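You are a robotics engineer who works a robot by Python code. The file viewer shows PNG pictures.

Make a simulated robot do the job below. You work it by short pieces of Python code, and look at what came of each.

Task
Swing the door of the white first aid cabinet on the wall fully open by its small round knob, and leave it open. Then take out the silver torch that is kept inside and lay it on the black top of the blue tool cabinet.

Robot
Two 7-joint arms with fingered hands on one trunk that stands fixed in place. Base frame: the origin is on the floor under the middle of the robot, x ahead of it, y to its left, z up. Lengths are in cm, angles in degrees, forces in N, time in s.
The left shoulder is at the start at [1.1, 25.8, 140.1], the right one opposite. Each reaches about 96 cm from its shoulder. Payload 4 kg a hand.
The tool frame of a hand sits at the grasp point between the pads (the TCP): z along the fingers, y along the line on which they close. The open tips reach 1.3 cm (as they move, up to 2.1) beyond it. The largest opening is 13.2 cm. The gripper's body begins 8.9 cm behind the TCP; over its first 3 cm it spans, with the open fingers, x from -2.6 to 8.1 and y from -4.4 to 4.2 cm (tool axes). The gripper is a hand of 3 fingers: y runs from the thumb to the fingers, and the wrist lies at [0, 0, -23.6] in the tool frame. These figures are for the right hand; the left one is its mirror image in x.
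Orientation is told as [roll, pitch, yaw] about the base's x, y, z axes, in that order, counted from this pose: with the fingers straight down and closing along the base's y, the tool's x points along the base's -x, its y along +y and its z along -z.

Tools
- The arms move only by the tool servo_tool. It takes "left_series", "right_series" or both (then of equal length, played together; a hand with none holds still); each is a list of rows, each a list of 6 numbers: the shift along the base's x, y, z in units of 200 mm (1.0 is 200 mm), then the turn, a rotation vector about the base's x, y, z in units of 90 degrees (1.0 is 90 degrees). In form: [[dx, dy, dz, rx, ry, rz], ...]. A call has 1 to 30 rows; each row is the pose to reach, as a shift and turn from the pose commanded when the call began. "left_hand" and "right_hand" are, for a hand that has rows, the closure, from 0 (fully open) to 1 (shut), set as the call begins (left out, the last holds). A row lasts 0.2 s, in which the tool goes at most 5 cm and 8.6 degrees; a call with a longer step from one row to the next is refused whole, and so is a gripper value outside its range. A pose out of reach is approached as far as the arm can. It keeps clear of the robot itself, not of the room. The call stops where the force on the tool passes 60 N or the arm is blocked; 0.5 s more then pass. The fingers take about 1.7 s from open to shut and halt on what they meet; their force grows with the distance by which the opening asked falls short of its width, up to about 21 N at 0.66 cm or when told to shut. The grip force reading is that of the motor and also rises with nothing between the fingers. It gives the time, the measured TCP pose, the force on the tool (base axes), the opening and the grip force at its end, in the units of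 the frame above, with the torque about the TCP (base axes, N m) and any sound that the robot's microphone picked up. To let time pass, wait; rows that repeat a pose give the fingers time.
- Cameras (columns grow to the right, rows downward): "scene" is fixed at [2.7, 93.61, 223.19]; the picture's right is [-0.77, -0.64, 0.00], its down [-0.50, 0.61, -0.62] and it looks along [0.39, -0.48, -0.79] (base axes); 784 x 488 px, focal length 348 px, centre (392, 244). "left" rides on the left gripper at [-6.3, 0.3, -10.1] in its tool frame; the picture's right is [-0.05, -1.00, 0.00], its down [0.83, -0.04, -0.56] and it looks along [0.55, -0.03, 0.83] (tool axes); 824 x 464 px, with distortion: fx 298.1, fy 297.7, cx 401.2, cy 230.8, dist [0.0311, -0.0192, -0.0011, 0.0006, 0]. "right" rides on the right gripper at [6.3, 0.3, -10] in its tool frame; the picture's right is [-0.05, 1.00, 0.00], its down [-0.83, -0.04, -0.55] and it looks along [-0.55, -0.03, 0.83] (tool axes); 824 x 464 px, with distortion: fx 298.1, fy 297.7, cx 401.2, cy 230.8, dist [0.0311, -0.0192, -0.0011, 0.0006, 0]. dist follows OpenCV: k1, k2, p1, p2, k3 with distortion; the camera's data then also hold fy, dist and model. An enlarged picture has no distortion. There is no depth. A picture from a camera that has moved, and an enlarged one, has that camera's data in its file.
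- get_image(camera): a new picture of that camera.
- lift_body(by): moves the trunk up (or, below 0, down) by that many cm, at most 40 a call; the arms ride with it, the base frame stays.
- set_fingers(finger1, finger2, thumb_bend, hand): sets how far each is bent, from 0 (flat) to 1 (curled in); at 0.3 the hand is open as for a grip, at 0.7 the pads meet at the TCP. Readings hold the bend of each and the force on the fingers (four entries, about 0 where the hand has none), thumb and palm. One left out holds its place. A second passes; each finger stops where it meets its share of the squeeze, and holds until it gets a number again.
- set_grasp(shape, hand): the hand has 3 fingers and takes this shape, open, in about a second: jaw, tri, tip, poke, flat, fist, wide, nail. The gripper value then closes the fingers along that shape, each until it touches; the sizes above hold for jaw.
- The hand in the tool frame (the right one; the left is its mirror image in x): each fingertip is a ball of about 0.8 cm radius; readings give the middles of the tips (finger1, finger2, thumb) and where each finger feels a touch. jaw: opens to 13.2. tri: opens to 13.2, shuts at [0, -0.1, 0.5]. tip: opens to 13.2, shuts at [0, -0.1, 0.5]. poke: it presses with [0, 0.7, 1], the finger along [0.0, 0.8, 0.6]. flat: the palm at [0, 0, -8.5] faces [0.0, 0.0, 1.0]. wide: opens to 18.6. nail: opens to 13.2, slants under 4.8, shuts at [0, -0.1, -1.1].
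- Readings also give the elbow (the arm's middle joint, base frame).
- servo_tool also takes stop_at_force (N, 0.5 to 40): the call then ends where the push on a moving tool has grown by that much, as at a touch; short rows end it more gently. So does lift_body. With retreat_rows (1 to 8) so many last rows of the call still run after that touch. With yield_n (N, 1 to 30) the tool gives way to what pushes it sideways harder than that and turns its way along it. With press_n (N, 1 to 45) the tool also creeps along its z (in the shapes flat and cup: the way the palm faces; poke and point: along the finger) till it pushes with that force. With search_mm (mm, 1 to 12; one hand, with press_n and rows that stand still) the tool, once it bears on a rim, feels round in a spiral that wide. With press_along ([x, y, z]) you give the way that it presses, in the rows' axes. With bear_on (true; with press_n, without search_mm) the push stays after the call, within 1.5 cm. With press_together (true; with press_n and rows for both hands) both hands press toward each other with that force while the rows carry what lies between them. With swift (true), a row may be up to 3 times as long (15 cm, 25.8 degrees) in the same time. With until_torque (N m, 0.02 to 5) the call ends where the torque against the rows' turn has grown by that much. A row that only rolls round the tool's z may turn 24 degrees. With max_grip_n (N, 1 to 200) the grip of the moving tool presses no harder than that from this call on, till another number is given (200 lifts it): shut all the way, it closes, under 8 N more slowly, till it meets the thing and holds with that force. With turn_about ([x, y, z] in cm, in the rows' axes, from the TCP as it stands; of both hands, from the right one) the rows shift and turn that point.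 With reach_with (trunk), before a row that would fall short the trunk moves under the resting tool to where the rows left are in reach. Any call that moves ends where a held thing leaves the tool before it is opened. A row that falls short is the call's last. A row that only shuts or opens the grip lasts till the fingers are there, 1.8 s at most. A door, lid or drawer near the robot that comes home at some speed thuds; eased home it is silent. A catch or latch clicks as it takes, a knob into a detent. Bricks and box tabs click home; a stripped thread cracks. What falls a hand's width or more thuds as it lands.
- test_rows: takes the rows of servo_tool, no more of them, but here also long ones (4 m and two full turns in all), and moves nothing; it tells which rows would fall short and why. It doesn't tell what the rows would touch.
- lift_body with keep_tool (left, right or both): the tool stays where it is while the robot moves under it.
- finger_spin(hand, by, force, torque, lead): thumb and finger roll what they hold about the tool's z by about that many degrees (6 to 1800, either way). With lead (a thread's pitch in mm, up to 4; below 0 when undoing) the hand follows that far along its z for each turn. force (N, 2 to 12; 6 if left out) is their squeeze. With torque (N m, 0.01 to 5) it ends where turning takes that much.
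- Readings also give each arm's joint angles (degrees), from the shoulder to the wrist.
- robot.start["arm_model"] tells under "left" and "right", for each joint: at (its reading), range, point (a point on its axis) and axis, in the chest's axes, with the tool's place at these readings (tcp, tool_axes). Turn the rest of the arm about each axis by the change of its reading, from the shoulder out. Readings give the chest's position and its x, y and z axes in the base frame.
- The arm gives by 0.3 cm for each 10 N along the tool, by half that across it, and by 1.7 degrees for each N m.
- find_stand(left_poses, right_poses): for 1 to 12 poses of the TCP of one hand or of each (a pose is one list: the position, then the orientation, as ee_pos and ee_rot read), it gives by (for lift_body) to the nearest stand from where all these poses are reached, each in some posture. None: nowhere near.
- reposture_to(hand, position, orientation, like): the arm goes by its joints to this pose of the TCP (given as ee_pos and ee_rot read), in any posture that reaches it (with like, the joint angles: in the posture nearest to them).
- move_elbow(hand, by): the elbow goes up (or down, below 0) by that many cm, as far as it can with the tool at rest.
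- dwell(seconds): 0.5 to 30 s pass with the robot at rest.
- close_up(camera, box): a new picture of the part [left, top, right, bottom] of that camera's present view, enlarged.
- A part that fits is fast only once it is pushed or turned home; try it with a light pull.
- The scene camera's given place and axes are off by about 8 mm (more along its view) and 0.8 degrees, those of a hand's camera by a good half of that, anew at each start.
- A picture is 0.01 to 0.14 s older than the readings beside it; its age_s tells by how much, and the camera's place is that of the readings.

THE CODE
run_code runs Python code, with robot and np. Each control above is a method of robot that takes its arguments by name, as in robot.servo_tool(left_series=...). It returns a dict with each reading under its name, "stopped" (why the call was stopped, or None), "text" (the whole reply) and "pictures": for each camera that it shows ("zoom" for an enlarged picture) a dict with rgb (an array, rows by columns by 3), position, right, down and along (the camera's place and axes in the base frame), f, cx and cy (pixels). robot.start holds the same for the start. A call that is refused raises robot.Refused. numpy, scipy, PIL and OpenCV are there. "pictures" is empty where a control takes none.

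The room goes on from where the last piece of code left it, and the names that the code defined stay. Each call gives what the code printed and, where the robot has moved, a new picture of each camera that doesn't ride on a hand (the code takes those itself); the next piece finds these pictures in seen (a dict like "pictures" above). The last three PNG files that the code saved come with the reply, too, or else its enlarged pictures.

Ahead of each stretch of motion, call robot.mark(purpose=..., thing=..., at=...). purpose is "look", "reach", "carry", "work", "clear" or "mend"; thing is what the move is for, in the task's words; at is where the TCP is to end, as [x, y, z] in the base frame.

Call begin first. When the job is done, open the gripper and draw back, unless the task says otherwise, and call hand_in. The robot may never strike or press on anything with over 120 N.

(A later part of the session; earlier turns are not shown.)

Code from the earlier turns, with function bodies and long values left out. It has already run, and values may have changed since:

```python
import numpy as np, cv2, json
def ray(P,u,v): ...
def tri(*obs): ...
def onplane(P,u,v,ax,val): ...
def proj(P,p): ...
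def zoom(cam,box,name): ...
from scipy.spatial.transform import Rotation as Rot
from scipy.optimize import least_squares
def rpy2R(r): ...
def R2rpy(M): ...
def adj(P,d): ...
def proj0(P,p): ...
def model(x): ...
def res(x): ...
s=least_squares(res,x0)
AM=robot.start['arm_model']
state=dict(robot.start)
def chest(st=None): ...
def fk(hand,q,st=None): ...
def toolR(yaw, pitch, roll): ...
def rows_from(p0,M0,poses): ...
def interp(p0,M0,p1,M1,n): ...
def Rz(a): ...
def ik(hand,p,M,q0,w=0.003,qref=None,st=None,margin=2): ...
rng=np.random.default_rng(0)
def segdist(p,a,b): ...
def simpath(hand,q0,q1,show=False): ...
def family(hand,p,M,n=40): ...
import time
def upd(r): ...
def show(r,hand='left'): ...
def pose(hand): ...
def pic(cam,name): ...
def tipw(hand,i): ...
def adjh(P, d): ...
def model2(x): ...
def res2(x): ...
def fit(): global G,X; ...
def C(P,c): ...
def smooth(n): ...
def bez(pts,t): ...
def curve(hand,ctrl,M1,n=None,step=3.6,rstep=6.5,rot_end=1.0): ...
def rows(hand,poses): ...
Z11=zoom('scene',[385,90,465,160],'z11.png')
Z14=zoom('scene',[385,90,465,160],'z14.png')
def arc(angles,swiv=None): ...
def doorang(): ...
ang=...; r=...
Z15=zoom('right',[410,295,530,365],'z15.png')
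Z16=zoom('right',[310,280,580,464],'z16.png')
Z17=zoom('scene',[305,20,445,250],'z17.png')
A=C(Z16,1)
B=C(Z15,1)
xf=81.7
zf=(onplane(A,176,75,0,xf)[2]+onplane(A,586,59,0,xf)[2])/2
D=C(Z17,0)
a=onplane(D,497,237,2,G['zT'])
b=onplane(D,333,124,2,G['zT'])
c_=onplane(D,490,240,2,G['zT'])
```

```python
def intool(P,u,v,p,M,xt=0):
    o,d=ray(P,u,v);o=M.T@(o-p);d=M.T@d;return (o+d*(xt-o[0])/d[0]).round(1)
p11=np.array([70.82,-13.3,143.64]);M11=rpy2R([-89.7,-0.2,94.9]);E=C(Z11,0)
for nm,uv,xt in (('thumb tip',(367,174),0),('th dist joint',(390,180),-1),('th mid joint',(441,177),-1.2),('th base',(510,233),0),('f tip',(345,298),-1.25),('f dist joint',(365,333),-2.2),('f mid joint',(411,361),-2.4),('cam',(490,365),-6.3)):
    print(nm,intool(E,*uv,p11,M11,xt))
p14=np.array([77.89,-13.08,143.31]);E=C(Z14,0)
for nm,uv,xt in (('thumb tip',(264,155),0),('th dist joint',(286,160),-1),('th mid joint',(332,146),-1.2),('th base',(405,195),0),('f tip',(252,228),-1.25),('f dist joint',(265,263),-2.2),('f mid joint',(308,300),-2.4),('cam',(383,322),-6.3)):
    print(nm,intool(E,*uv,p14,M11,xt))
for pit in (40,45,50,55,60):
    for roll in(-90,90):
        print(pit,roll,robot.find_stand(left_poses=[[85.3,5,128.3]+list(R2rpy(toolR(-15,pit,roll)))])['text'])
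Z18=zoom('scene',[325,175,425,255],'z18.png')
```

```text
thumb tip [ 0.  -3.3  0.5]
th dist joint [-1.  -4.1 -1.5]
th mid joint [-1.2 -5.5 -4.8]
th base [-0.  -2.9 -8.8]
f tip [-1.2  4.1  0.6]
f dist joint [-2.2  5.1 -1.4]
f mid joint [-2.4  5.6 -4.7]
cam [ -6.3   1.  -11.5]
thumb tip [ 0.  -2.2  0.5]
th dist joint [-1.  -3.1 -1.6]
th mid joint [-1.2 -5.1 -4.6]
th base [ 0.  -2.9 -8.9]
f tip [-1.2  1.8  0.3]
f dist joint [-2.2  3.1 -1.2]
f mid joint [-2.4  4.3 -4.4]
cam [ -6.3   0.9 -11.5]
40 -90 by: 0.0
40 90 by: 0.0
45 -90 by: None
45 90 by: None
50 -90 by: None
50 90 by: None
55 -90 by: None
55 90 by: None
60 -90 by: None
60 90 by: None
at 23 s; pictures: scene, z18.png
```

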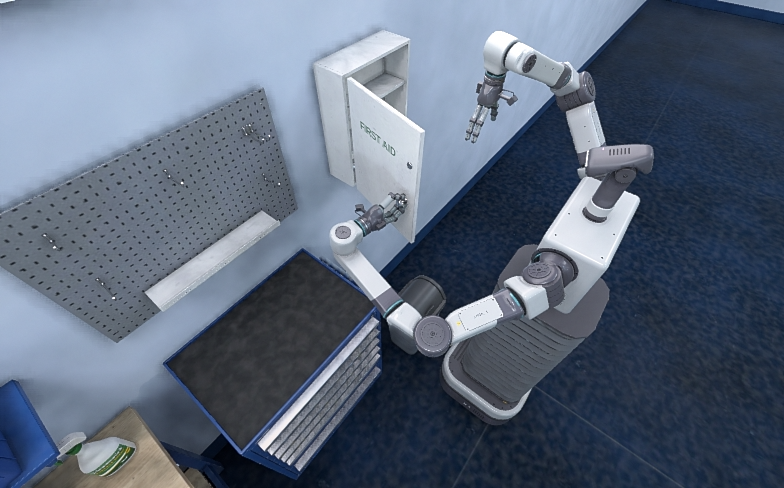

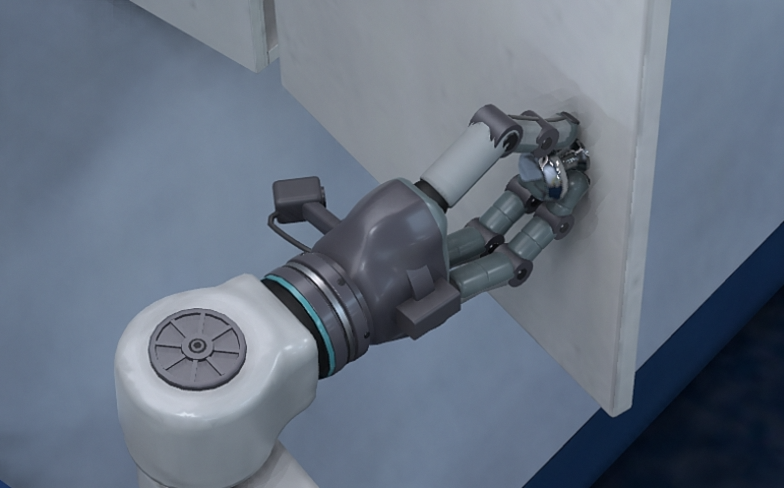

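```python
for q4 in (2,10,15,20,25,30,40,50):
    q=np.array([90,0,0,q4,0,0,0.]);p,M,pts=fk('left',q);print(q4,np.linalg.norm(pts[5]-pts[1]).round(2),pts[1].round(1))
p,M,pts=fk('left',state['left_joint angles']);print(p,state['left_ee_pos'])
for pit in (35,38,40,42,44,46):
  for y,x in ((5,85.3),(3,84.7)):
    Mt=toolR(-15,pit,-90);w=np.array([x,y,128.3])-23.6*Mt[:,2]
    print(pit,y,np.linalg.norm(w-pts[1]).round(2),robot.find_stand(left_poses=[[x,y,128.3]+list(R2rpy(Mt))])['text'])
for roll in(-90,90):
    fam=family('left',np.array([85.3,5,128.3]),toolR(-15,42,roll),24)
    print(roll)
    for q in sorted(fam,key=lambda q:q[2]): print(q.round(0),fk('left',q)[2][3].round(0))
```

```text
2 71.59 [  1.2  26.  140. ]
10 71.77 [  1.2  26.  140. ]
15 71.71 [  1.2  26.  140. ]
20 71.51 [  1.2  26.  140. ]
25 71.18 [  1.2  26.  140. ]
30 70.71 [  1.2  26.  140. ]
40 69.38 [  1.2  26.  140. ]
50 67.52 [  1.2  26.  140. ]
[ 50.09725245  27.15421894 143.59689472] [50.33, 27.21, 143.28]
35 5 67.33 by: 0.0
35 3 67.26 by: 0.0
38 5 68.1 by: 0.0
38 3 68.03 by: 0.0
40 5 68.65 by: 0.0
40 3 68.58 by: 0.0
42 5 69.22 by: None
42 3 69.15 by: None
44 5 69.82 by: None
44 3 69.75 by: None
46 5 70.44 by: None
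46 3 70.37 by: None
-90
[ 102.    5. -120.   30.  -66.   39.    9.] [ 35.  26. 146.]
[  93.   10.  -94.   54.   66.  -48. -140.] [ 35.  29. 141.]
[  92.    7.  -82.   30. -104.   48.   10.] [ 35.  27. 142.]
[  84.    5.  -54.   32. -129.   55.    7.] [ 35.  26. 138.]
[  71.  -10.  -25.   44.   12.  -65. -168.] [ 34.  19. 132.]
[  75.   -2.  -19.   37. -160.   62.   -1.] [ 35.  24. 134.]
90
[ 110.    4. -130.   55.   97.  -32.   44.] [ 34.  26. 149.]
[ 95.  10. -98.  54.  69. -46.  41.] [ 35.  29. 142.]
[ 88.   9. -83.  53.  58. -52.  37.] [ 35.  28. 139.]
[ 71. -11. -23.  44.  10. -65.  11.] [ 33.  18. 132.]
at 23 s; pictures: scene
```

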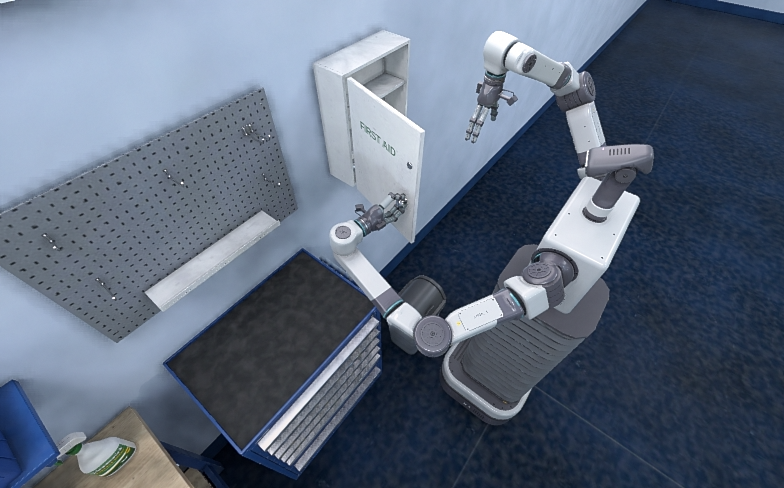

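```python
def jac(hand,q):
    m=AM[hand];c,Cc=chest();Rr=np.eye(3);t=np.zeros(3);ax=[];pts=[]
    for i in range(7):
        a=np.array(m['axis'][i]);a/=np.linalg.norm(a);p=np.array(m['point'][i])
        pts.append(c+Cc@(Rr@p+t));ax.append(Cc@Rr@a)
        Ri=Rot.from_rotvec(a*np.radians(q[i]-m['at'][i])).as_matrix()
        t=Rr@(p-Ri@p)+t;Rr=Rr@Ri
    tcp=c+Cc@(Rr@np.array(m['tcp'])+t);M=Cc@Rr@np.array(m['tool_axes']).T
    J=np.array([np.r_[np.cross(a,tcp-p),a*30] for a,p in zip(ax,pts)]).T
    return tcp,M,pts,J
RG=np.array(AM['left']['range']);MID=RG.mean(1);HALF=(RG[:,1]-RG[:,0])/2
def track(q,poses,kc=0.0,W=None):
    q=np.array(q,float);out=[];W=np.ones(7) if W is None else W
    for p,M in poses:
        for it in range(8):
            a,B,pts,J=jac('left',q)
            e=np.r_[p-a,Rot.from_matrix(M@B.T).as_rotvec()*30]
            Jw=J*W;Pn=W[:,None]*Jw.T@np.linalg.inv(Jw@Jw.T+0.5*np.eye(6))
            dq=np.degrees(Pn@e)
            if it==0 and kc: dq+=(np.eye(7)-Pn@J)@(-kc*(q-MID))
            q=np.clip(q+np.clip(dq,-8,8),RG[:,0],RG[:,1])
        out.append((q.copy(),np.linalg.norm(e)))
    return out
qA=[105.3,57.4,-108.4,128.3,-12.6,-35,-64.9];qB=[104.6,-3.9,-110.5,75.8,17,-79.5,-73.4];qC=[101.7,-9.7,-113.4,57.1,18,-67.1,-74.7];qD=[104.4,48.3,-108.9,122.3,-15.5,-32.8,-67.9];qE=[53.3,73.5,-52.5,111.4,-14,43.9,-83];qF=[61.7,62.3,-53.8,79.2,-15,87.7,-82.8]
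def arcq(q,a):
    p,M,_=fk('left',q);h=np.array([79.5,17.9,p[2]]);return [(h+Rz(-x)@(p-h),Rz(-x)@M) for x in np.linspace(0,a,15)[1:]]
for kc in (0,0.01,0.03):
    print('kc',kc)
    print(track(qA,interp(*fk('left',qA)[:2],*fk('left',qB)[:2],12),kc)[-1][0].round(0),qB)
    for a,b,an in((qC,qD,46.2),(qD,qE,36.5),(qE,qF,21.7)): print(track(a,arcq(a,an),kc)[-1][0].round(0),b)
for q5 in (-160,-90,0,45,90,160):
    print(q5,max((np.linalg.norm(np.subtract(*[fk('left',np.array([90,0,0,q4,q5,0,0.]))[2][i] for i in(5,1)])).round(2),q4) for q4 in range(2,40,2)))
```

```text
kc 0
[ 105.   -4. -111.   76.   17.  -79.  -73.] [104.6, -3.9, -110.5, 75.8, 17, -79.5, -73.4]
[ 106.   48. -111.  122.  -16.  -33.  -66.] [104.4, 48.3, -108.9, 122.3, -15.5, -32.8, -67.9]
[ 54.  73. -54. 111. -14.  44. -83.] [53.3, 73.5, -52.5, 111.4, -14, 43.9, -83]
[ 63.  63. -56.  78. -14.  89. -84.] [61.7, 62.3, -53.8, 79.2, -15, 87.7, -82.8]
kc 0.01
[ 102.   -3. -107.   75.   14.  -80.  -76.] [104.6, -3.9, -110.5, 75.8, 17, -79.5, -73.4]
[ 102.   48. -106.  123.  -13.  -33.  -71.] [104.4, 48.3, -108.9, 122.3, -15.5, -32.8, -67.9]
[ 53.  73. -52. 111. -15.  44. -82.] [53.3, 73.5, -52.5, 111.4, -14, 43.9, -83]
[ 60.  61. -51.  78. -17.  89. -82.] [61.7, 62.3, -53.8, 79.2, -15, 87.7, -82.8]
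kc 0.03
[  97.   -3. -102.   74.    8.  -81.  -80.] [104.6, -3.9, -110.5, 75.8, 17, -79.5, -73.4]
[ 94.  49. -98. 123.  -9. -34. -80.] [104.4, 48.3, -108.9, 122.3, -15.5, -32.8, -67.9]
[ 50.  72. -48. 111. -17.  44. -80.] [53.3, 73.5, -52.5, 111.4, -14, 43.9, -83]
[ 56.  59. -44.  77. -21.  90. -79.] [61.7, 62.3, -53.8, 79.2, -15, 87.7, -82.8]
-160 (np.float64(71.62), 6)
-90 (np.float64(71.49), 2)
0 (np.float64(71.77), 10)
45 (np.float64(72.29), 18)
90 (np.float64(72.58), 20)
160 (np.float64(71.99), 14)
at 23 s; pictures: none, as the robot has not moved
```

```python
import math
def rod(a,t):
    x,y,z=a;c=math.cos(t);s=math.sin(t);k=1-c
    return np.array([[c+x*x*k,x*y*k-z*s,x*z*k+y*s],[y*x*k+z*s,c+y*y*k,y*z*k-x*s],[z*x*k-y*s,z*y*k+x*s,c+z*z*k]])
_m=AM['left'];_ax=[np.array(a)/np.linalg.norm(a) for a in _m['axis']];_pt=[np.array(p) for p in _m['point']];_tcp=np.array(_m['tcp']);_ta=np.array(_m['tool_axes']).T;_at=_m['at']
def jac(hand,q):
    t,Rr=chest();ax=np.empty((7,3));pts=np.empty((7,3))
    for i in range(7):
        pts[i]=Rr@_pt[i]+t;ax[i]=Rr@_ax[i]
        Rr=Rr@rod(_ax[i],math.radians(q[i]-_at[i]));t=pts[i]-Rr@_pt[i]
    tcp=Rr@_tcp+t;d=tcp-pts
    J=np.empty((6,7));J[0]=ax[:,1]*d[:,2]-ax[:,2]*d[:,1];J[1]=ax[:,2]*d[:,0]-ax[:,0]*d[:,2];J[2]=ax[:,0]*d[:,1]-ax[:,1]*d[:,0];J[3:]=ax.T*30
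    return tcp,Rr@_ta,pts,J
I6=np.eye(6)
def track(q,poses,its=4):
    q=np.array(q,float);out=[]
    for p,M in poses:
        for it in range(its):
            a,B,pts,J=jac('left',q);E=M@B.T
            e=np.r_[p-a,15*(E[2,1]-E[1,2]),15*(E[0,2]-E[2,0]),15*(E[1,0]-E[0,1])]
            dq=np.degrees(J.T@np.linalg.solve(J@J.T+0.3*I6,e))
            mx=np.abs(dq).max()
            q=q+dq*min(1,12/max(mx,1e-9))
        out.append((q.copy(),np.linalg.norm(e),a,B,pts))
    return out
# obstacles as oriented boxes: centre, axes, half sizes
def box(lo,hi): lo=np.array(lo,float);hi=np.array(hi,float);return ((lo+hi)/2,np.eye(3),(hi-lo)/2)
dd=np.array([-math.cos(math.radians(14.6)),math.sin(math.radians(14.6)),0]);dn=np.array([dd[1],-dd[0],0])
OB={'door':(np.array([79.4,17.95,148.1])+dd*17.8-dn*0.7,np.array([dd,dn,[0,0,1]]).T,np.array([17.8,0.7,22.6])),
 'floor':box([81.2,-17.4,125.5],[94,17.9,126.5]),'shelf':box([81.2,-17,140.7],[94,17.5,141.8]),'lwall':box([81.2,16.8,125.5],[94,17.9,170.7]),
 'rhand':box([38.6,-12.2,157.4],[44.2,4.5,190]),'tool':box([44,37,0],[94,109,97])}
def sd(P,b):
    q=np.abs((P-b[0])@b[1])-b[2];return np.linalg.norm(np.maximum(q,0),axis=1)+np.minimum(q.max(1),0)
def handpts(yt=-3.7,yf=3.7):
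    L=[[0,0,z,3.6] for z in(-14,-16.5)]+[[0,0,-19,4.2]]+[[0,y,z,2.7] for y in(-1.8,1.6) for z in(-11,-12.5)]+[[4,0,-12.5,1.6]]+[[-6.4,0.6,z,1.9] for z in(-10.8,-11.8)]
    L+=[[0,yt,.45,.8],[0,yt-1,-1.5,1.1],[0,-5.2+(yt+2.2)*.45,-4.7,1.3],[0,-3.3,-8.8,1.4]]
    for x in(-1.2,1.2):L+=[[x,yf,.5,.8],[x,yf+1.1,-1.3,1.05],[x,4.0+(yf-1.4)*.55,-4.5,1.25],[x,2.8,-8.8,1.3]]
    return np.array(L,float)
HP=handpts()
ts=np.linspace(0,1,9)[:,None]
def clear(a,B,pts,HP=HP,obs=None):
    arm=np.vstack([pts[1]+(pts[3]-pts[1])*ts,pts[3]+(pts[5]-pts[3])*ts]);ra=np.r_[[5.5]*9,5.5,5.5,5,5,4.8,4.8,4.8,5,5.8]
    hp=a+HP[:,:3]@B.T
    return {k:(round(float((sd(arm,b)-ra).min()),1),round(float((sd(hp,b)-HP[:,3]).min()),1)) for k,b in OB.items() if obs is None or k in obs}
from scipy.interpolate import CubicSpline,PchipInterpolator
def spline(keys,n):
    keys=np.array(keys,float);d=np.diff(keys,axis=0)
    s=np.r_[0,np.cumsum(np.sqrt((d[:,:3]**2).sum(1)+((d[:,3:]*0.55)**2).sum(1)))]
    f=CubicSpline(s,keys,bc_type='natural');return f,s
def kposes(keys,n):
    f,s=spline(keys,n);return [(v[:3],toolR(*v[3:])) for v in f(np.linspace(0,s[-1],n+1)[1:])]
q0=np.array(state['left_joint angles']);a0=fk('left',q0)[0]
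for roll in(-90,90):
  r1=lambda t:-90+(roll+90)*t
  keys=[list(a0)+[-99.5,0,-90],[43,30.5,142,-95,0,-90],[35,22,138,-80,5,r1(.05)],[42,6,135,-45,10,r1(.4)],[58,0,133,-20,25,r1(.8)],[72,3,131,-10,42,roll],[83.8,5.8,128.4,-8,50,roll]]
  print('roll',roll)
  for q,e,a,B,pts in track(q0,kposes(keys,36))[2::3]:
    print(a.round(0),q.round(0),round(e,1),pts[3].round(0),clear(a,B,pts,obs=('door','rhand','shelf')))
```

```text
roll -90
[ 43.  31. 142.] [ 47.  83. -50.  97.  -5.  82. -92.] 0.0 [  8.  59. 137.] {'door': (21.3, 2.4), 'shelf': (45.8, 37.0), 'rhand': (41.0, 27.3)}
[ 37.  27. 140.] [  41.  103.  -55.  120.    6.   67. -107.] 0.0 [ -1.  60. 145.] {'door': (19.3, 5.5), 'shelf': (50.2, 41.5), 'rhand': (41.0, 25.1)}
[ 35.  20. 137.] [  44.  111.  -62.  139.   12.   45. -115.] 0.0 [ -4.  59. 148.] {'door': (16.6, 6.4), 'shelf': (52.1, 43.4), 'rhand': (37.4, 21.5)}
[ 35.  14. 136.] [  51.  107.  -69.  153.   21.   18. -125.] 0.0 [ -3.  59. 145.] {'door': (15.3, 6.1), 'shelf': (52.7, 43.7), 'rhand': (32.2, 18.6)}
[ 38.   9. 135.] [ 132.   88. -150.  149.  -23.   -9.  -80.] 0.5 [  4.  60. 139.] {'door': (14.4, 6.4), 'shelf': (51.8, 41.4), 'rhand': (27.3, 16.3)}
[ 44.   5. 135.] [ 130.   63. -144.  146.  -21.  -35.  -64.] 0.0 [ 16.  55. 149.] {'door': (13.3, 7.9), 'shelf': (49.3, 36.1), 'rhand': (21.3, 14.9)}
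[ 49.   2. 134.] [ 130.   44. -139.  140.   -3.  -48.  -60.] 0.0 [ 23.  48. 155.] {'door': (12.1, 10.4), 'shelf': (45.6, 30.2), 'rhand': (15.5, 15.3)}
[ 55.   0. 133.] [ 131.   32. -136.  130.   16.  -50.  -60.] 0.0 [ 25.  42. 158.] {'door': (9.0, 12.0), 'shelf': (40.2, 23.7), 'rhand': (10.4, 13.0)}
[ 62.   0. 133.] [ 133.   23. -136.  118.   36.  -44.  -67.] 0.0 [ 26.  37. 160.] {'door': (6.3, 11.5), 'shelf': (33.3, 17.2), 'rhand': (7.4, 11.3)}
[ 69.   2. 132.] [ 133.   15. -139.  104.   60.  -36.  -81.] 0.0 [ 27.  33. 161.] {'door': (3.8, 8.9), 'shelf': (25.3, 10.7), 'rhand': (5.8, 12.8)}
[ 76.   4. 130.] [ 127.    8. -139.   83.   87.  -34. -106.] 0.0 [ 30.  29. 158.] {'door': (1.4, 5.5), 'shelf': (16.6, 4.1), 'rhand': (7.9, 18.9)}
[ 84.   6. 128.] [ 110.    0. -129.   49.  105.  -44. -138.] 0.0 [ 34.  24. 150.] {'door': (1.1, 1.8), 'shelf': (7.5, 1.4), 'rhand': (11.2, 27.0)}
roll 90
[ 40.  30. 141.] [  42.   93.  -50.  107.    1.   76. -100.] 0.0 [  3.  60. 141.] {'door': (20.9, 3.5), 'shelf': (48.3, 39.5), 'rhand': (41.0, 27.0)}
[ 35.  21. 138.] [  44.  111.  -61.  137.   11.   50. -124.] 0.0 [ -4.  59. 148.] {'door': (16.9, 6.6), 'shelf': (51.9, 43.2), 'rhand': (38.3, 22.1)}
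[ 34.  14. 136.] [  52.  108.  -71.  153.   16.   20. -146.] 0.0 [ -4.  59. 146.] {'door': (16.1, 7.3), 'shelf': (53.5, 44.6), 'rhand': (32.6, 19.6)}
[ 36.  10. 135.] [ 105.   94. -124.  155.    1.   -7. -153.] 0.0 [  2.  60. 138.] {'door': (15.5, 8.8), 'shelf': (53.0, 41.5), 'rhand': (28.4, 18.7)}
[ 41.   7. 135.] [ 114.   78. -132.  150.  -19.  -24. -145.] 0.0 [ 11.  59. 142.] {'door': (13.9, 10.6), 'shelf': (50.9, 37.1), 'rhand': (24.2, 17.1)}
[ 45.   4. 135.] [ 120.   62. -134.  145.  -14.  -39. -157.] 0.0 [ 18.  55. 147.] {'door': (12.8, 11.9), 'shelf': (48.2, 32.7), 'rhand': (19.9, 13.8)}
[ 49.   2. 134.] [ 126.   46. -136.  139.   -4.  -48. -169.] 0.0 [ 23.  49. 153.] {'door': (11.7, 13.3), 'shelf': (45.3, 28.7), 'rhand': (15.7, 12.3)}
[ 54.   0. 134.] [ 133.   33. -139.  132.    9.  -49. -182.] 0.0 [ 25.  43. 159.] {'door': (9.9, 14.5), 'shelf': (41.6, 24.5), 'rhand': (11.8, 12.8)}
[ 59.   0. 133.] [ 141.   20. -144.  124.   24.  -41. -197.] 0.0 [ 24.  36. 164.] {'door': (9.1, 15.3), 'shelf': (36.9, 20.0), 'rhand': (8.3, 12.0)}
[ 64.   1. 132.] [ 147.    5. -153.  112.   40.  -25. -217.] 0.0 [ 22.  28. 167.] {'door': (9.3, 13.5), 'shelf': (30.5, 14.6), 'rhand': (4.6, 11.0)}
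[ 72.   3. 131.] [ 146.  -19. -174.   93.   65.    4. -232.] 0.0 [ 22.  15. 165.] {'door': (10.4, 10.0), 'shelf': (20.8, 7.3), 'rhand': (1.3, 15.6)}
[ 84.   6. 128.] [ 114.  -26. -217.   47.   58.   40. -201.] 0.0 [ 31.  13. 151.] {'door': (5.2, 4.6), 'shelf': (7.5, 1.6), 'rhand': (5.6, 27.0)}
at 23 s; pictures: none, as the robot has not moved
```

```python
HPg=handpts(-4.6,1.2)
GP=[83.9,5.6,128.2,-9,50,-90]
def mk(x): 
    x=x.reshape(-1,6);return [list(a0)+[-99.5,0,-90]]+[list(k) for k in x]+[GP]
def cost(x,verbose=False,n=30):
    keys=mk(x);f,s=spline(keys,n);tr=track(q0,kposes(keys,n),its=3);c=s[-1]*0.05;qp=q0
    for i,(q,e,a,B,pts) in enumerate(tr):
        cl=clear(a,B,pts,HPg if i>n-8 else HP,obs=('door','rhand','shelf','floor'))
        c+=max(0,4.5-cl['door'][0])**2+max(0,5-cl['rhand'][0])**2+max(0,5-cl['rhand'][1])**2
        c+=max(0,(3.5 if 1<i<n-3 else 1.2)-cl['door'][1])**2*2
        if i<n-1:c+=max(0,1.3-cl['shelf'][1])**2*3+max(0,1.2-cl['floor'][1])**2*3
        c+=(np.maximum(0,RG[:,0]+6-q)**2+np.maximum(0,q-RG[:,1]+6)**2).sum()*0.1+max(0,e-0.3)*3
        c+=np.sum((q-qp)**2)*0.0006;qp=q
        if verbose and i%2==1: print(a.round(0),q.round(0),round(e,1),pts[3].round(0),cl)
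    return c
def cem(x,sig,iters=30,pop=40,cost=cost):
    x=np.array(x,float).ravel();sig=np.array(sig,float).ravel();best=(cost(x),x)
    for it in range(iters):
        Xs=x+sig*rng.standard_normal((pop,len(x)));cs=np.array([cost(v) for v in Xs]);o=np.argsort(cs)[:8]
        if cs[o[0]]<best[0]:best=(cs[o[0]],Xs[o[0]].copy())
        sig=0.75*sig+0.25*np.sqrt(((Xs[o]-x)**2).mean(0));x=Xs[o].mean(0)
    return best
sg=[[1,1,2,4,4,3],[2,3,5,8,10,10],[3,3,5,8,10,10],[3,3,4,6,8,8],[1,2,1,4,4,3]]
t0=time.time()
up=cem([[43,30.5,143,-95,0,-90],[36,18,142,-85,5,-90],[45,0,138,-55,15,-90],[60,-4,135,-25,30,-90],[73,1,131,-12,45,-90]],sg,25,36);print(up[0],up[1].reshape(-1,6).round(0));cost(up[1],True)
dn_=cem([[43,30.5,141,-95,0,-90],[36,20,130,-85,-5,-90],[45,2,122,-50,-5,-90],[60,-2,124,-25,10,-90],[73,2,130,-12,35,-90]],sg,25,36);print(dn_[0],dn_[1].reshape(-1,6).round(0));cost(dn_[1],True)
print(time.time()-t0)
```

```text
10.596994294960222 [[ 42.  33. 146. -92.   6. -85.]
 [ 30.  17. 134. -99.   2. -76.]
 [ 49. -10. 119. -43.   8. -78.]
 [ 65.   0. 122. -12.  42. -95.]
 [ 74.  -3. 129.  -3.  45. -86.]]
[ 44.  33. 146.] [ 56.  81. -49.  91. -11.  85. -87.] 0.0 [  9.  59. 137.] {'door': (23.7, 4.6), 'floor': (51.3, 41.0), 'shelf': (47.7, 38.1), 'rhand': (41.0, 27.9)}
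[ 38.  32. 144.] [  49.   97.  -51.  106.   -3.   82. -101.] 0.0 [  1.  60. 143.] {'door': (23.4, 6.7), 'floor': (54.4, 45.4), 'shelf': (51.4, 42.6), 'rhand': (41.0, 27.6)}
[ 32.  25. 139.] [  46.  102.  -60.  123.   -0.   74. -117.] 0.0 [ -1.  60. 144.] {'door': (17.6, 7.4), 'floor': (51.2, 44.8), 'shelf': (49.7, 42.9), 'rhand': (41.0, 25.1)}
[ 29.  15. 133.] [  42.   94.  -66.  133.   -4.   58. -127.] 0.0 [  3.  60. 140.] {'door': (10.9, 5.3), 'floor': (47.1, 43.2), 'shelf': (47.4, 43.2), 'rhand': (36.3, 24.6)}
[ 30.   6. 128.] [  38.   78.  -71.  135.   -7.   37. -135.] 0.0 [  8.  59. 133.] {'door': (7.8, 9.1), 'floor': (45.2, 42.2), 'shelf': (47.0, 43.7), 'rhand': (34.0, 25.5)}
[ 34.  -2. 124.] [  32.   62.  -71.  133.   -7.   15. -144.] 0.0 [ 12.  54. 124.] {'door': (8.8, 11.7), 'floor': (44.9, 40.7), 'shelf': (47.8, 43.3), 'rhand': (33.1, 27.4)}
[ 39.  -7. 122.] [  23.   44.  -66.  128.  -10.   -5. -151.] 0.0 [ 13.  48. 116.] {'door': (12.6, 15.9), 'floor': (45.2, 38.4), 'shelf': (48.5, 42.0), 'rhand': (32.5, 29.0)}
[ 45. -10. 120.] [  19.   29.  -62.  122.  -15.  -23. -151.] 0.0 [ 12.  40. 111.] {'door': (16.1, 19.2), 'floor': (44.6, 34.4), 'shelf': (48.0, 39.5), 'rhand': (31.3, 30.2)}
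[ 51.  -9. 119.] [  19.   20.  -59.  118.  -16.  -40. -148.] 0.0 [ 13.  35. 110.] {'door': (16.7, 19.7), 'floor': (42.7, 29.5), 'shelf': (45.7, 34.6), 'rhand': (28.9, 31.0)}
[ 55.  -5. 118.] [  23.   16.  -54.  117.   -9.  -58. -144.] 0.0 [ 16.  33. 110.] {'door': (14.4, 16.4), 'floor': (39.4, 24.1), 'shelf': (41.5, 30.3), 'rhand': (25.0, 28.2)}
[ 59.  -1. 119.] [  29.   10.  -48.  113.   -2.  -74. -140.] 0.0 [ 19.  30. 111.] {'door': (11.2, 12.6), 'floor': (34.9, 19.1), 'shelf': (35.6, 25.4), 'rhand': (20.3, 24.3)}
[ 64.   0. 122.] [  39.    3.  -44.  102.    3.  -86. -138.] 0.0 [ 25.  26. 115.] {'door': (9.1, 11.5), 'floor': (30.2, 12.8), 'shelf': (28.8, 18.5), 'rhand': (14.7, 19.9)}
[ 70.  -2. 127.] [  55.   -5.  -45.   82.    5.  -89. -139.] 0.0 [ 30.  21. 123.] {'door': (8.4, 13.8), 'floor': (26.9, 7.5), 'shelf': (22.2, 10.4), 'rhand': (10.8, 17.0)}
[ 77.  -2. 130.] [  68.   -9.  -43.   62.   12.  -83. -145.] 0.0 [ 33.  19. 129.] {'door': (7.0, 11.4), 'floor': (23.1, 4.3), 'shelf': (15.4, 3.2), 'rhand': (12.9, 19.9)}
[ 84.   6. 128.] [  77.   -8.  -39.   39.   23.  -72. -158.] 0.0 [ 34.  20. 135.] {'door': (4.0, 1.8), 'floor': (17.5, -0.2), 'shelf': (7.3, 1.4), 'rhand': (15.8, 27.2)}
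9.166233930544788 [[  45.   32.  137. -101.    1. -100.]
 [  35.   22.  124.  -95.   -5. -112.]
 [  45.    6.  117.  -65.   -0. -106.]
 [  65.    1.  119.  -25.    8.  -98.]
 [  73.    2.  132.   -3.   26.  -85.]]
[ 46.  31. 139.] [ 54.  71. -55.  83. -12.  92. -82.] 0.0 [ 13.  57. 134.] {'door': (22.4, 3.3), 'floor': (43.5, 35.0), 'shelf': (42.2, 33.8), 'rhand': (41.0, 29.5)}
[ 41.  31. 133.] [ 44.  80. -57.  94.  -7.  89. -87.] 0.0 [  8.  59. 135.] {'door': (21.4, 3.5), 'floor': (45.1, 37.2), 'shelf': (45.7, 38.6), 'rhand': (41.0, 32.4)}
[ 37.  26. 127.] [ 35.  85. -62. 106.  -3.  79. -96.] 0.0 [  6.  60. 136.] {'door': (17.2, 4.8), 'floor': (45.6, 39.1), 'shelf': (48.1, 42.6), 'rhand': (41.0, 33.5)}
[ 35.  20. 122.] [  29.   84.  -66.  115.   -0.   64. -105.] 0.0 [  6.  59. 135.] {'door': (13.4, 5.5), 'floor': (45.9, 40.2), 'shelf': (49.8, 44.7), 'rhand': (41.0, 34.3)}
[ 37.  14. 119.] [  26.   78.  -67.  121.    4.   47. -114.] 0.0 [  7.  59. 132.] {'door': (10.7, 7.0), 'floor': (45.2, 39.4), 'shelf': (49.8, 44.3), 'rhand': (41.0, 34.4)}
[ 41.   8. 118.] [  23.   69.  -64.  124.    9.   27. -124.] 0.0 [  8.  57. 127.] {'door': (8.4, 7.6), 'floor': (43.5, 37.0), 'shelf': (48.4, 42.0), 'rhand': (41.0, 34.1)}
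[ 47.   5. 117.] [  18.   56.  -56.  122.   13.    8. -134.] 0.0 [  9.  53. 120.] {'door': (6.7, 7.6), 'floor': (41.2, 32.8), 'shelf': (46.3, 38.0), 'rhand': (40.1, 34.2)}
[ 53.   2. 116.] [  13.   40.  -48.  117.    8.   -7. -139.] 0.0 [ 10.  46. 114.] {'door': (6.5, 8.9), 'floor': (38.5, 27.1), 'shelf': (43.9, 33.8), 'rhand': (38.1, 35.4)}
[ 59.   1. 116.] [  13.   24.  -42.  110.   -0.  -19. -142.] 0.0 [ 11.  38. 109.] {'door': (7.3, 10.5), 'floor': (35.7, 21.4), 'shelf': (41.1, 29.4), 'rhand': (35.7, 36.3)}
[ 64.   1. 118.] [  16.   11.  -39.  105.  -11.  -31. -142.] 0.0 [ 13.  31. 108.] {'door': (8.7, 10.9), 'floor': (32.7, 16.1), 'shelf': (37.2, 24.3), 'rhand': (31.3, 33.3)}
[ 67.   1. 123.] [  24.    2.  -38.  101.  -19.  -47. -143.] 0.0 [ 17.  25. 110.] {'door': (10.5, 9.8), 'floor': (30.3, 11.9), 'shelf': (32.5, 18.2), 'rhand': (23.9, 26.8)}
[ 70.   1. 129.] [  36.   -4.  -38.   95.  -19.  -65. -146.] 0.0 [ 23.  22. 114.] {'door': (10.9, 10.4), 'floor': (29.0, 10.1), 'shelf': (27.9, 11.3), 'rhand': (15.7, 19.8)}
[ 73.   2. 132.] [  48.   -8.  -35.   85.  -13.  -76. -151.] 0.0 [ 28.  19. 120.] {'door': (9.5, 9.4), 'floor': (27.3, 8.1), 'shelf': (23.0, 6.0), 'rhand': (10.8, 16.5)}
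[ 78.   3. 131.] [  59.  -10.  -29.   69.   -3.  -78. -156.] 0.0 [ 31.  18. 125.] {'door': (7.3, 6.2), 'floor': (23.2, 4.0), 'shelf': (16.1, 1.9), 'rhand': (13.5, 19.7)}
[ 84.   6. 128.] [  76.  -13.  -26.   36.   11.  -72. -162.] 0.2 [ 34.  17. 135.] {'door': (5.0, 1.8), 'floor': (17.6, -0.2), 'shelf': (7.4, 1.5), 'rhand': (15.3, 27.1)}
43.63684558868408
at 23 s; pictures: none, as the robot has not moved
```

```python
pc,Mc=pose('left')
keys=[list(pc)+[-99.5,0,-90],[49,31.2,143,-99.5,0,-90],[43,32.5,137,-99,0,-97],[35.5,21,124,-92,-3,-110],[45,5,117.5,-63,0,-106],[63,1,120,-25,10,-97],[72.5,2.5,131.5,-6,33,-88]]
def kposes2(keys,n,ease=0.35):
    f,s=spline(keys,n);t=np.arange(1,n+1)/n;t=(1-ease)*t+ease*(3*t*t-2*t**3)
    return [(v[:3],toolR(*v[3:])) for v in f(t*s[-1])]
def steps(hand,ps):
    p,M=pose(hand);o=[]
    for a,B in ps: o.append((np.linalg.norm(a-p),np.degrees(Rot.from_matrix(B@M.T).magnitude())));p,M=a,B
    return np.array(o).max(0).round(1)
ps=kposes2(keys,30);print(steps('left',ps))
fin=interp(*ps[-1],np.array(GP[:3]),toolR(*GP[3:]),6)
for i,(q,e,a,B,pts) in enumerate(track(q0,ps+fin)):
    if i%2==1 or i<5:print(a.round(1),q.round(0),round(e,1),pts[3].round(0),clear(a,B,pts,HP if i<30 else HPg,obs=('door','rhand','shelf','floor','tool')))
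print(robot.test_rows(left_series=rows('left',ps))['text'])
print(robot.test_rows(left_series=rows('left',ps[1::2]+fin))['text'])
print(robot.test_rows(left_series=rows('left',ps[1::2]+fin+[(np.array(GP[:3])+[0.5*i,0,0],toolR(-9,52,-90)) for i in range(5)]))['text'])
```

```text
[3.7 6.3]
[ 49.6  29.8 143.3] [ 61.  64. -54.  77. -14.  91. -84.] 0.0 [ 17.  55. 133.] {'door': (21.7, 2.6), 'floor': (42.0, 33.8), 'shelf': (39.3, 30.2), 'rhand': (41.0, 26.7), 'tool': (37.1, 39.8)}
[ 48.5  31.9 142.6] [ 59.  67. -53.  78. -13.  93. -84.] 0.0 [ 16.  56. 134.] {'door': (23.4, 4.3), 'floor': (44.0, 35.5), 'shelf': (41.7, 32.5), 'rhand': (41.0, 28.6), 'tool': (37.5, 39.1)}
[ 46.7  32.9 141. ] [ 56.  71. -53.  81. -11.  93. -86.] 0.0 [ 13.  57. 134.] {'door': (24.0, 4.9), 'floor': (45.4, 36.8), 'shelf': (43.6, 34.5), 'rhand': (41.0, 30.0), 'tool': (37.2, 37.5)}
[ 44.4  32.9 138.7] [ 50.  76. -53.  87.  -9.  91. -88.] 0.0 [ 11.  58. 135.] {'door': (23.7, 4.6), 'floor': (46.2, 37.6), 'shelf': (45.1, 36.4), 'rhand': (41.0, 30.9), 'tool': (35.9, 35.1)}
[ 42.1  32.1 135.9] [ 45.  81. -55.  93.  -7.  89. -91.] 0.0 [  8.  59. 136.] {'door': (22.8, 4.3), 'floor': (46.7, 38.2), 'shelf': (46.4, 38.2), 'rhand': (41.0, 31.6), 'tool': (33.1, 32.3)}
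[ 40.   30.8 133.3] [ 41.  85. -57.  99.  -4.  85. -94.] 0.0 [  6.  60. 137.] {'door': (21.5, 4.6), 'floor': (47.0, 38.9), 'shelf': (47.4, 39.9), 'rhand': (41.0, 32.1), 'tool': (30.2, 29.8)}
[ 36.7  26.6 128.2] [  34.   89.  -61.  109.   -2.   77. -100.] 0.0 [  4.  60. 138.] {'door': (18.0, 5.7), 'floor': (47.0, 39.9), 'shelf': (48.9, 42.7), 'rhand': (41.0, 32.7), 'tool': (25.0, 26.1)}
[ 35.5  21.  124. ] [  30.   87.  -65.  117.    0.   64. -105.] 0.0 [  5.  60. 137.] {'door': (14.0, 5.5), 'floor': (46.5, 40.2), 'shelf': (49.6, 44.5), 'rhand': (41.0, 33.2), 'tool': (21.1, 22.3)}
[ 36.8  14.9 120.8] [  28.   82.  -67.  122.    3.   48. -112.] 0.0 [  6.  59. 134.] {'door': (10.8, 6.3), 'floor': (45.5, 39.4), 'shelf': (49.5, 44.0), 'rhand': (41.0, 33.4), 'tool': (18.8, 20.6)}
[ 40.3   9.3 118.7] [  24.   72.  -65.  125.   10.   28. -122.] 0.0 [  8.  58. 129.] {'door': (8.5, 7.2), 'floor': (44.1, 37.6), 'shelf': (48.6, 42.4), 'rhand': (41.0, 33.4), 'tool': (18.1, 20.6)}
[ 45.2   4.9 117.5] [  16.   58.  -55.  126.   16.    8. -136.] 0.0 [  8.  53. 121.] {'door': (7.2, 7.9), 'floor': (42.4, 34.4), 'shelf': (47.2, 39.1), 'rhand': (39.7, 33.4), 'tool': (19.5, 22.5)}
[ 50.7   2.3 117. ] [   9.   40.  -46.  122.   10.  -10. -143.] 0.0 [  8.  46. 113.] {'door': (7.1, 9.0), 'floor': (40.5, 29.1), 'shelf': (45.3, 34.9), 'rhand': (37.1, 33.6), 'tool': (21.9, 25.1)}
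[ 56.2   1.1 117.4] [   9.   24.  -41.  117.   -0.  -22. -145.] 0.0 [  9.  38. 109.] {'door': (7.6, 10.4), 'floor': (38.0, 23.6), 'shelf': (42.6, 30.2), 'rhand': (34.2, 33.8), 'tool': (23.4, 28.3)}
[ 61.1   0.9 119. ] [  13.   13.  -39.  111.   -9.  -34. -145.] 0.0 [ 11.  31. 108.] {'door': (8.5, 10.6), 'floor': (34.9, 18.4), 'shelf': (38.8, 25.5), 'rhand': (30.2, 32.1), 'tool': (24.9, 31.4)}
[ 65.1   1.2 121.6] [  21.    6.  -38.  106.  -13.  -47. -145.] 0.0 [ 16.  28. 109.] {'door': (9.6, 9.2), 'floor': (31.8, 14.0), 'shelf': (34.2, 20.5), 'rhand': (24.9, 27.6), 'tool': (25.3, 34.8)}
[ 68.1   1.6 124.9] [  31.    2.  -38.  101.  -11.  -61. -146.] 0.0 [ 21.  25. 112.] {'door': (9.1, 9.0), 'floor': (29.4, 10.7), 'shelf': (29.6, 15.7), 'rhand': (18.8, 22.6), 'tool': (24.5, 38.8)}
[ 70.5   2.1 128.4] [  41.   -2.  -37.   95.   -8.  -73. -148.] 0.0 [ 25.  23. 116.] {'door': (8.5, 8.7), 'floor': (28.0, 9.1), 'shelf': (25.7, 11.3), 'rhand': (13.4, 18.4), 'tool': (24.6, 42.2)}
[ 72.5   2.5 131.5] [  50.   -5.  -35.   87.   -4.  -82. -150.] 0.0 [ 29.  21. 120.] {'door': (7.7, 8.4), 'floor': (27.8, 9.3), 'shelf': (22.7, 7.6), 'rhand': (9.8, 15.7), 'tool': (26.6, 44.2)}
[ 76.3   3.5 130.4] [  56.   -6.  -33.   76.    2.  -81. -153.] 0.0 [ 31.  21. 123.] {'door': (6.2, 6.3), 'floor': (24.0, 5.0), 'shelf': (17.7, 4.0), 'rhand': (12.7, 18.8), 'tool': (28.4, 44.5)}
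[ 80.1   4.6 129.3] [  64.   -8.  -31.   61.    8.  -78. -156.] 0.0 [ 32.  20. 128.] {'door': (5.0, 4.1), 'floor': (20.5, 1.3), 'shelf': (12.5, 2.3), 'rhand': (15.7, 22.8), 'tool': (31.6, 43.1)}
[ 83.9   5.6 128.2] [  77.  -11.  -30.   37.   16.  -72. -161.] 0.0 [ 34.  18. 135.] {'door': (5.1, 1.9), 'floor': (17.5, -0.3), 'shelf': (7.3, 1.4), 'rhand': (15.4, 27.2), 'tool': (38.0, 41.7)}
every row is in reach
left fingertips at the last pose, as now bent (base frame): [[72.4, 3.7, 130.6], [71.9, 1.3, 130.4], [73.8, 2.2, 133.1]]
every row is in reach
left fingertips at the last pose, as now bent (base frame): [[83.5, 6.8, 127.3], [82.9, 4.4, 127.3], [85.6, 5.3, 129.3]]
left hand would fall short: row 26 (row 26: the arm is stretched; short by 0.4 cm and 0.0 degrees; no clear posture reaches the last pose from here; it does with the tool turned by [-5.0, -30.0, 0.0] degrees about the base axes; with reach_with the robot looks for a place from which the rows are in reach)
left fingertips at the last pose, as now bent (base frame): [[85.5, 6.8, 127.3], [84.9, 4.5, 127.3], [87.6, 5.2, 129.3]]
at 23 s; pictures: scene
```

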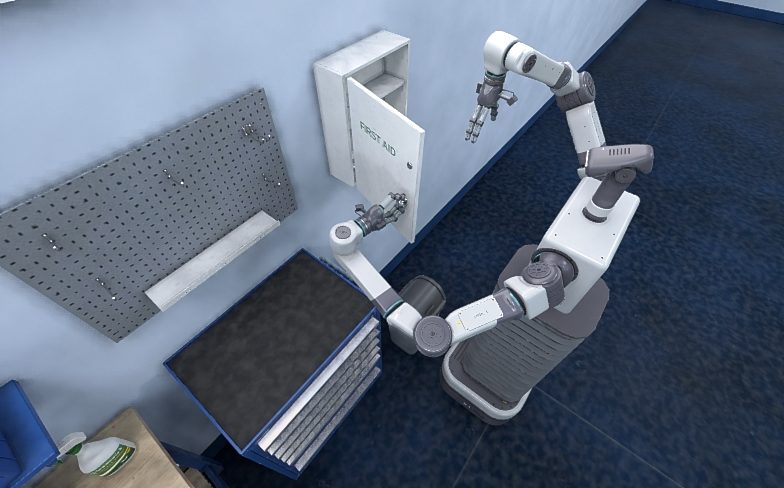

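```python
robot.mark(purpose='clear',thing='knob of the first aid cabinet door',at=[49,31.2,143])
r=upd(robot.servo_tool(left_series=[[0]*6],left_hand=0.5));show(r)
if r['left_grip_width']>5.5:
    robot.mark(purpose='reach',thing='silver torch',at=[83.9,5.6,128.2])
    r=upd(robot.servo_tool(left_series=rows('left',ps)));show(r);print(r['left_fingertips'],r['left_bend'])
    L5=pic('left','l5.png');R3=pic('right','r3.png')
```

```text
stopped: None
  ee_pos [50.19, 26.93, 143.47]
  ee_rot [-90.2, -0.3, -9.5]
  contact_force [0.2, 0.0, -0.8]
  moment [-0.01, 0.01, -0.02]
  grip_width 6.64
  grasp_force 0.1
  finger forces [0.1, 0.1, 0.0, 0.1, 0.1, 0.1]
  joint angles [61.4, 62.5, -53.6, 80.0, -14.9, 87.1, -82.7]
  elbow [17.79, 54.87, 132.93]
stopped: None
  ee_pos [72.64, 2.71, 131.3]
  ee_rot [-56.6, -1.4, 83.1]
  contact_force [0.3, -0.1, 0.0]
  moment [0.02, 0.0, 0.0]
  grip_width 6.62
  grasp_force 0.0
  finger forces [0.0, 0.0, 0.0, 0.0, 0.0, 0.0]
  joint angles [51.4, -2.5, -37.7, 88.1, -1.4, -82.3, -147.5]
  elbow [29.4, 22.11, 120.96]
[[-1.16, 4.07, 0.45], [1.22, 4.11, 0.57], [0.02, -4.15, 0.37]] [0.5, 0.5, 0.5]
at 33 s; pictures: scene, l5.png, r3.png
```

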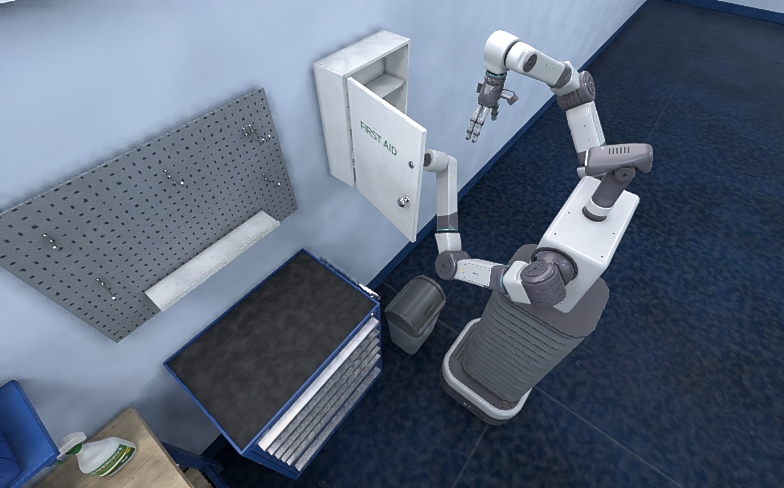

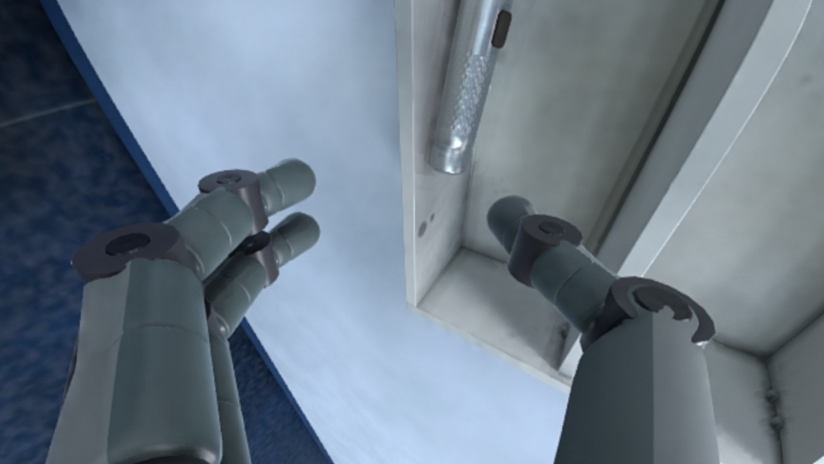

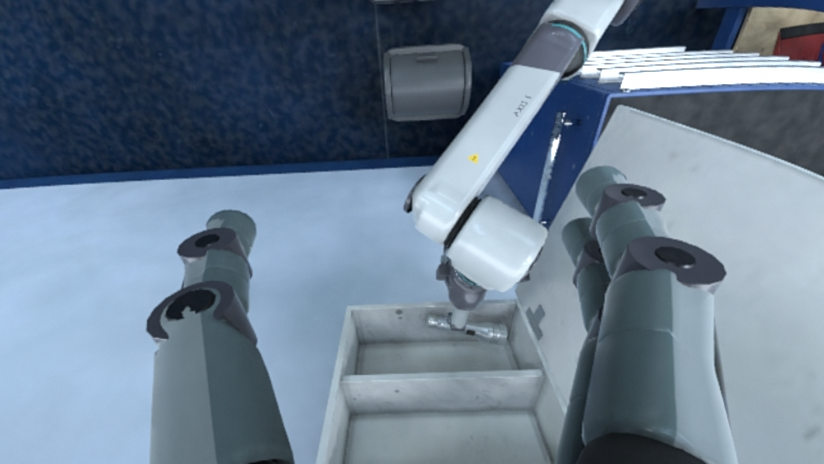

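```python
Z19=zoom('left',[370,0,560,190],'z19.png')
Z20=zoom('left',[390,150,690,410],'z20.png')
Z21=zoom('scene',[305,20,445,250],'z21.png')
print(Z19['position'],Z19['f'])
```

```text
[ 64.94   9.78 136.74] 731.2
at 33 s; pictures: z19.png, z20.png, z21.png
```

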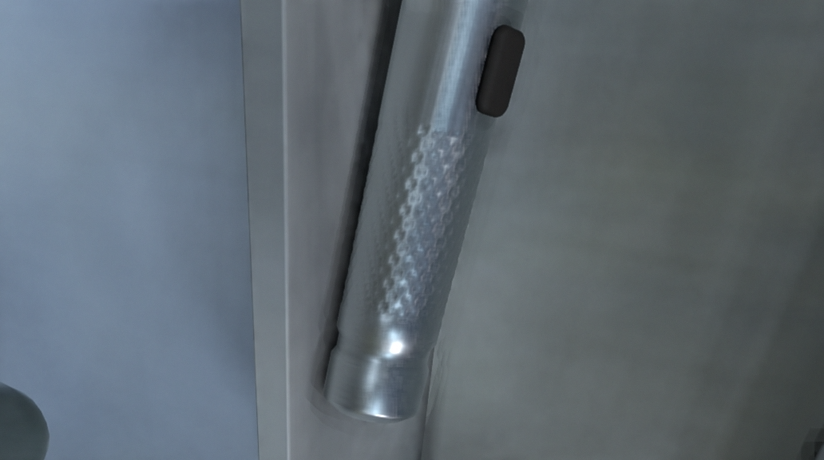

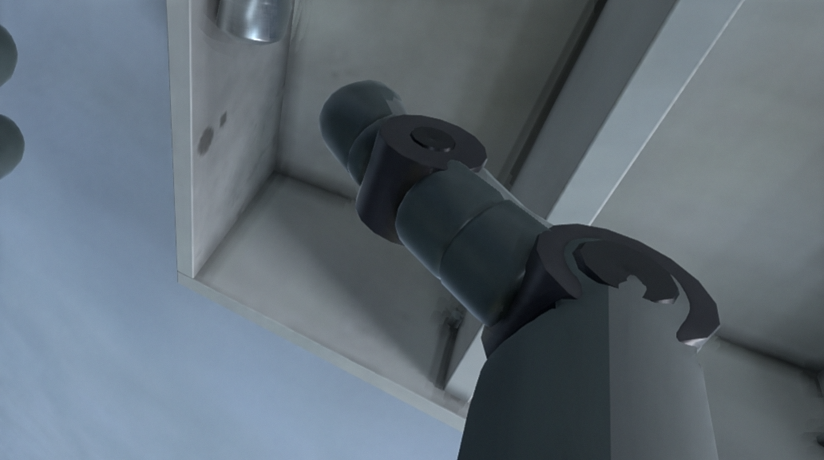

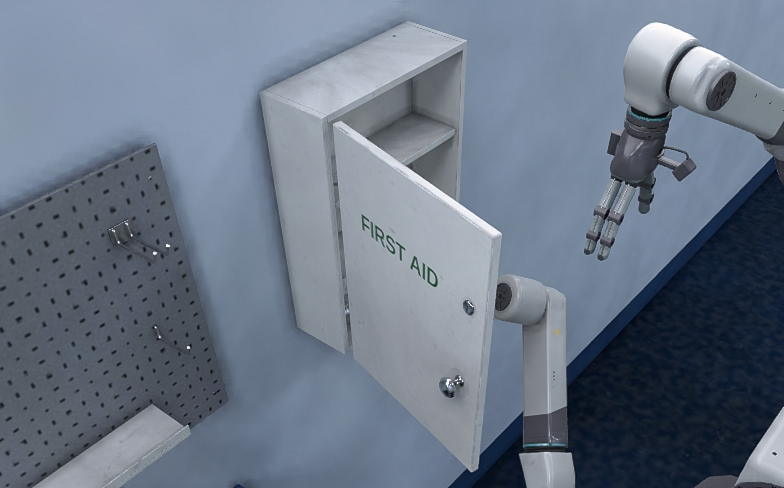

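```python
D=C(Z21,0);c_=onplane(D,494,238,2,G['zT']);print('door',np.degrees(np.arctan2(*(c_-b)[[1,0]])))
A19=C(Z19,2);A20=C(Z20,2);A=C(Z16,1);B=C(Z15,1)
print('button',tri((A19,503,72),(B,405,250)))
print('stain big',tri((A20,206,141),(A,294,81)),'small',tri((A20,223,120),(A,298,96)))
print('floor front R',tri((A20,193,277),(A,176,75)),'floor back R',tri((A20,277,174),(A,196,162)))
print('tail',tri((A19,374,397),(B,135,170)))
# edges as lines along y: intersect planes
def line_y(obs):
    def f(v): return [np.dot(np.cross(ray(P,u,w)[1],[0,1,0])/np.linalg.norm(np.cross(ray(P,u,w)[1],[0,1,0])),np.array([v[0],0,v[1]])-ray(P,u,w)[0]) for P,u,w in obs]
    s=least_squares(f,[81,126]);return s.x.round(2),np.round(s.fun,2)
print('floor edge',line_y([(A19,283,10),(A19,287,450),(B,100,80),(B,600,61)]))
print('floor lower edge',line_y([(A19,240,10),(A19,258,450),(B,100,54),(B,600,34)]))
print('shelf lower edge',line_y([(A20,679,0),(A20,549,220),(A,300,237),(A,560,228)]))
print('shelf upper edge',line_y([(A20,742,0),(A20,592,222),(A,300,252),(A,560,243)]))
# torch handle as a cylinder from silhouette points
sil=[(A19,401,5),(A19,377,130),(A19,357,230),(A19,339,320),(A19,484,160),(A19,465,240),(A19,443,315),(B,200,135),(B,300,152),(B,430,178),(B,200,231),(B,290,250),(B,360,264)]
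def f(v):
    p0=np.array([v[0],5,v[1]]);d=np.array([v[2],1,v[3]]);d/=np.linalg.norm(d);o=[]
    for P,u,w in sil:
        c0,rd=ray(P,u,w);n=np.cross(rd,d);n/=np.linalg.norm(n);o.append(abs((p0-c0)@n)-v[4])
    return o
s=least_squares(f,[85.3,128.2,.27,.05,1.4]);print(s.x.round(3),np.round(s.fun,2));TC=s.x
print('button ends',tri((A19,492,113),(B,377,246)),tri((A19,513,30),(B,434,254)))
```

```text
Traceback (most recent call last):
  File "code29", line 2, in <module>
    D=C(Z21,0);c_=onplane(D,494,238,2,G['zT']);print('door',np.degrees(np.arctan2(*(c_-b)[[1,0]])))
                                                                                    ~~^~
ValueError: operands could not be broadcast together with shapes (3,) (7,)
at 33 s; pictures: none, as the robot has not moved
```

```python
D=C(Z21,0);c_=onplane(D,494,238,2,G['zT']);print('door',c_,np.degrees(np.arctan2(*(c_-np.array([79.28,17.92,170.7]))[[1,0]])))
A19=C(Z19,2);A20=C(Z20,2);A=C(Z16,1);B=C(Z15,1)
print('button',tri((A19,503,72),(B,405,250)))
print('stain big',tri((A20,206,141),(A,294,81)),'small',tri((A20,223,120),(A,298,96)))
print('floor front R',tri((A20,193,277),(A,176,75)),'floor back R',tri((A20,277,174),(A,196,162)))
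print('tail',tri((A19,374,397),(B,135,170)))
def line_y(obs):
    def f(v): return [np.dot(np.cross(ray(P,u,w)[1],[0,1,0])/np.linalg.norm(np.cross(ray(P,u,w)[1],[0,1,0])),np.array([v[0],0,v[1]])-ray(P,u,w)[0]) for P,u,w in obs]
    s=least_squares(f,[81,126]);return s.x.round(2),np.round(s.fun,2)
print('floor edge',line_y([(A19,283,10),(A19,287,450),(B,100,80),(B,600,61)]))
print('floor lower edge',line_y([(A19,240,10),(A19,258,450),(B,100,54),(B,600,34)]))
print('shelf lower edge',line_y([(A20,679,0),(A20,549,220),(A,300,237),(A,560,228)]))
print('shelf upper edge',line_y([(A20,742,0),(A20,592,222),(A,300,252),(A,560,243)]))
sil=[(A19,401,5),(A19,377,130),(A19,357,230),(A19,339,320),(A19,484,160),(A19,465,240),(A19,443,315),(B,200,135),(B,300,152),(B,430,178),(B,200,231),(B,290,250),(B,360,264)]
def f(v):
    p0=np.array([v[0],5,v[1]]);d=np.array([v[2],1,v[3]]);d/=np.linalg.norm(d);o=[]
    for P,u,w in sil:
        c0,rd=ray(P,u,w);n=np.cross(rd,d);n/=np.linalg.norm(n);o.append(abs((p0-c0)@n)-v[4])
    return o
s=least_squares(f,[85.3,128.2,.27,.05,1.4]);print(s.x.round(3),np.round(s.fun,2));TC=s.x
print('button ends',tri((A19,492,113),(B,377,246)),tri((A19,513,30),(B,434,254)))
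```

```text
door [ 44.93  26.11 170.7 ] 166.5894634339325
button (array([ 84.98,   7.26, 130.13]), [0.13, 0.13])
stain big (array([ 82.39,  -6.68, 126.57]), [0.03, 0.03]) small (array([ 84.07,  -6.46, 126.62]), [0.03, 0.03])
floor front R (array([ 81.42, -16.27, 126.36]), [0.02, 0.02]) floor back R (array([ 91.76, -15.93, 126.97]), [0.03, 0.03])
tail (array([ 83.33,  -0.65, 128.21]), [0.04, 0.04])
floor edge (array([ 81.22, 126.48]), array([-0.02,  0.02, -0.01,  0.01]))
floor lower edge (array([ 81.1 , 125.51]), array([-0.  ,  0.  , -0.02,  0.02]))
shelf lower edge (array([ 82.38, 139.98]), array([ 0.03, -0.03, -0.04,  0.04]))
shelf upper edge (array([ 82.36, 141.02]), array([ 0.02, -0.02, -0.04,  0.04]))
[8.51770e+01 1.28308e+02 2.73000e-01 5.50000e-02 1.43200e+00] [ 0.01 -0.02 -0.02 -0.02 -0.03  0.02 -0.03 -0.02  0.05  0.02 -0.03  0.02
  0.05]
button ends (array([ 84.88,   6.45, 130.04]), [0.11, 0.11]) (array([ 85.07,   8.08, 130.22]), [0.18, 0.18])
at 33 s; pictures: none, as the robot has not moved
```

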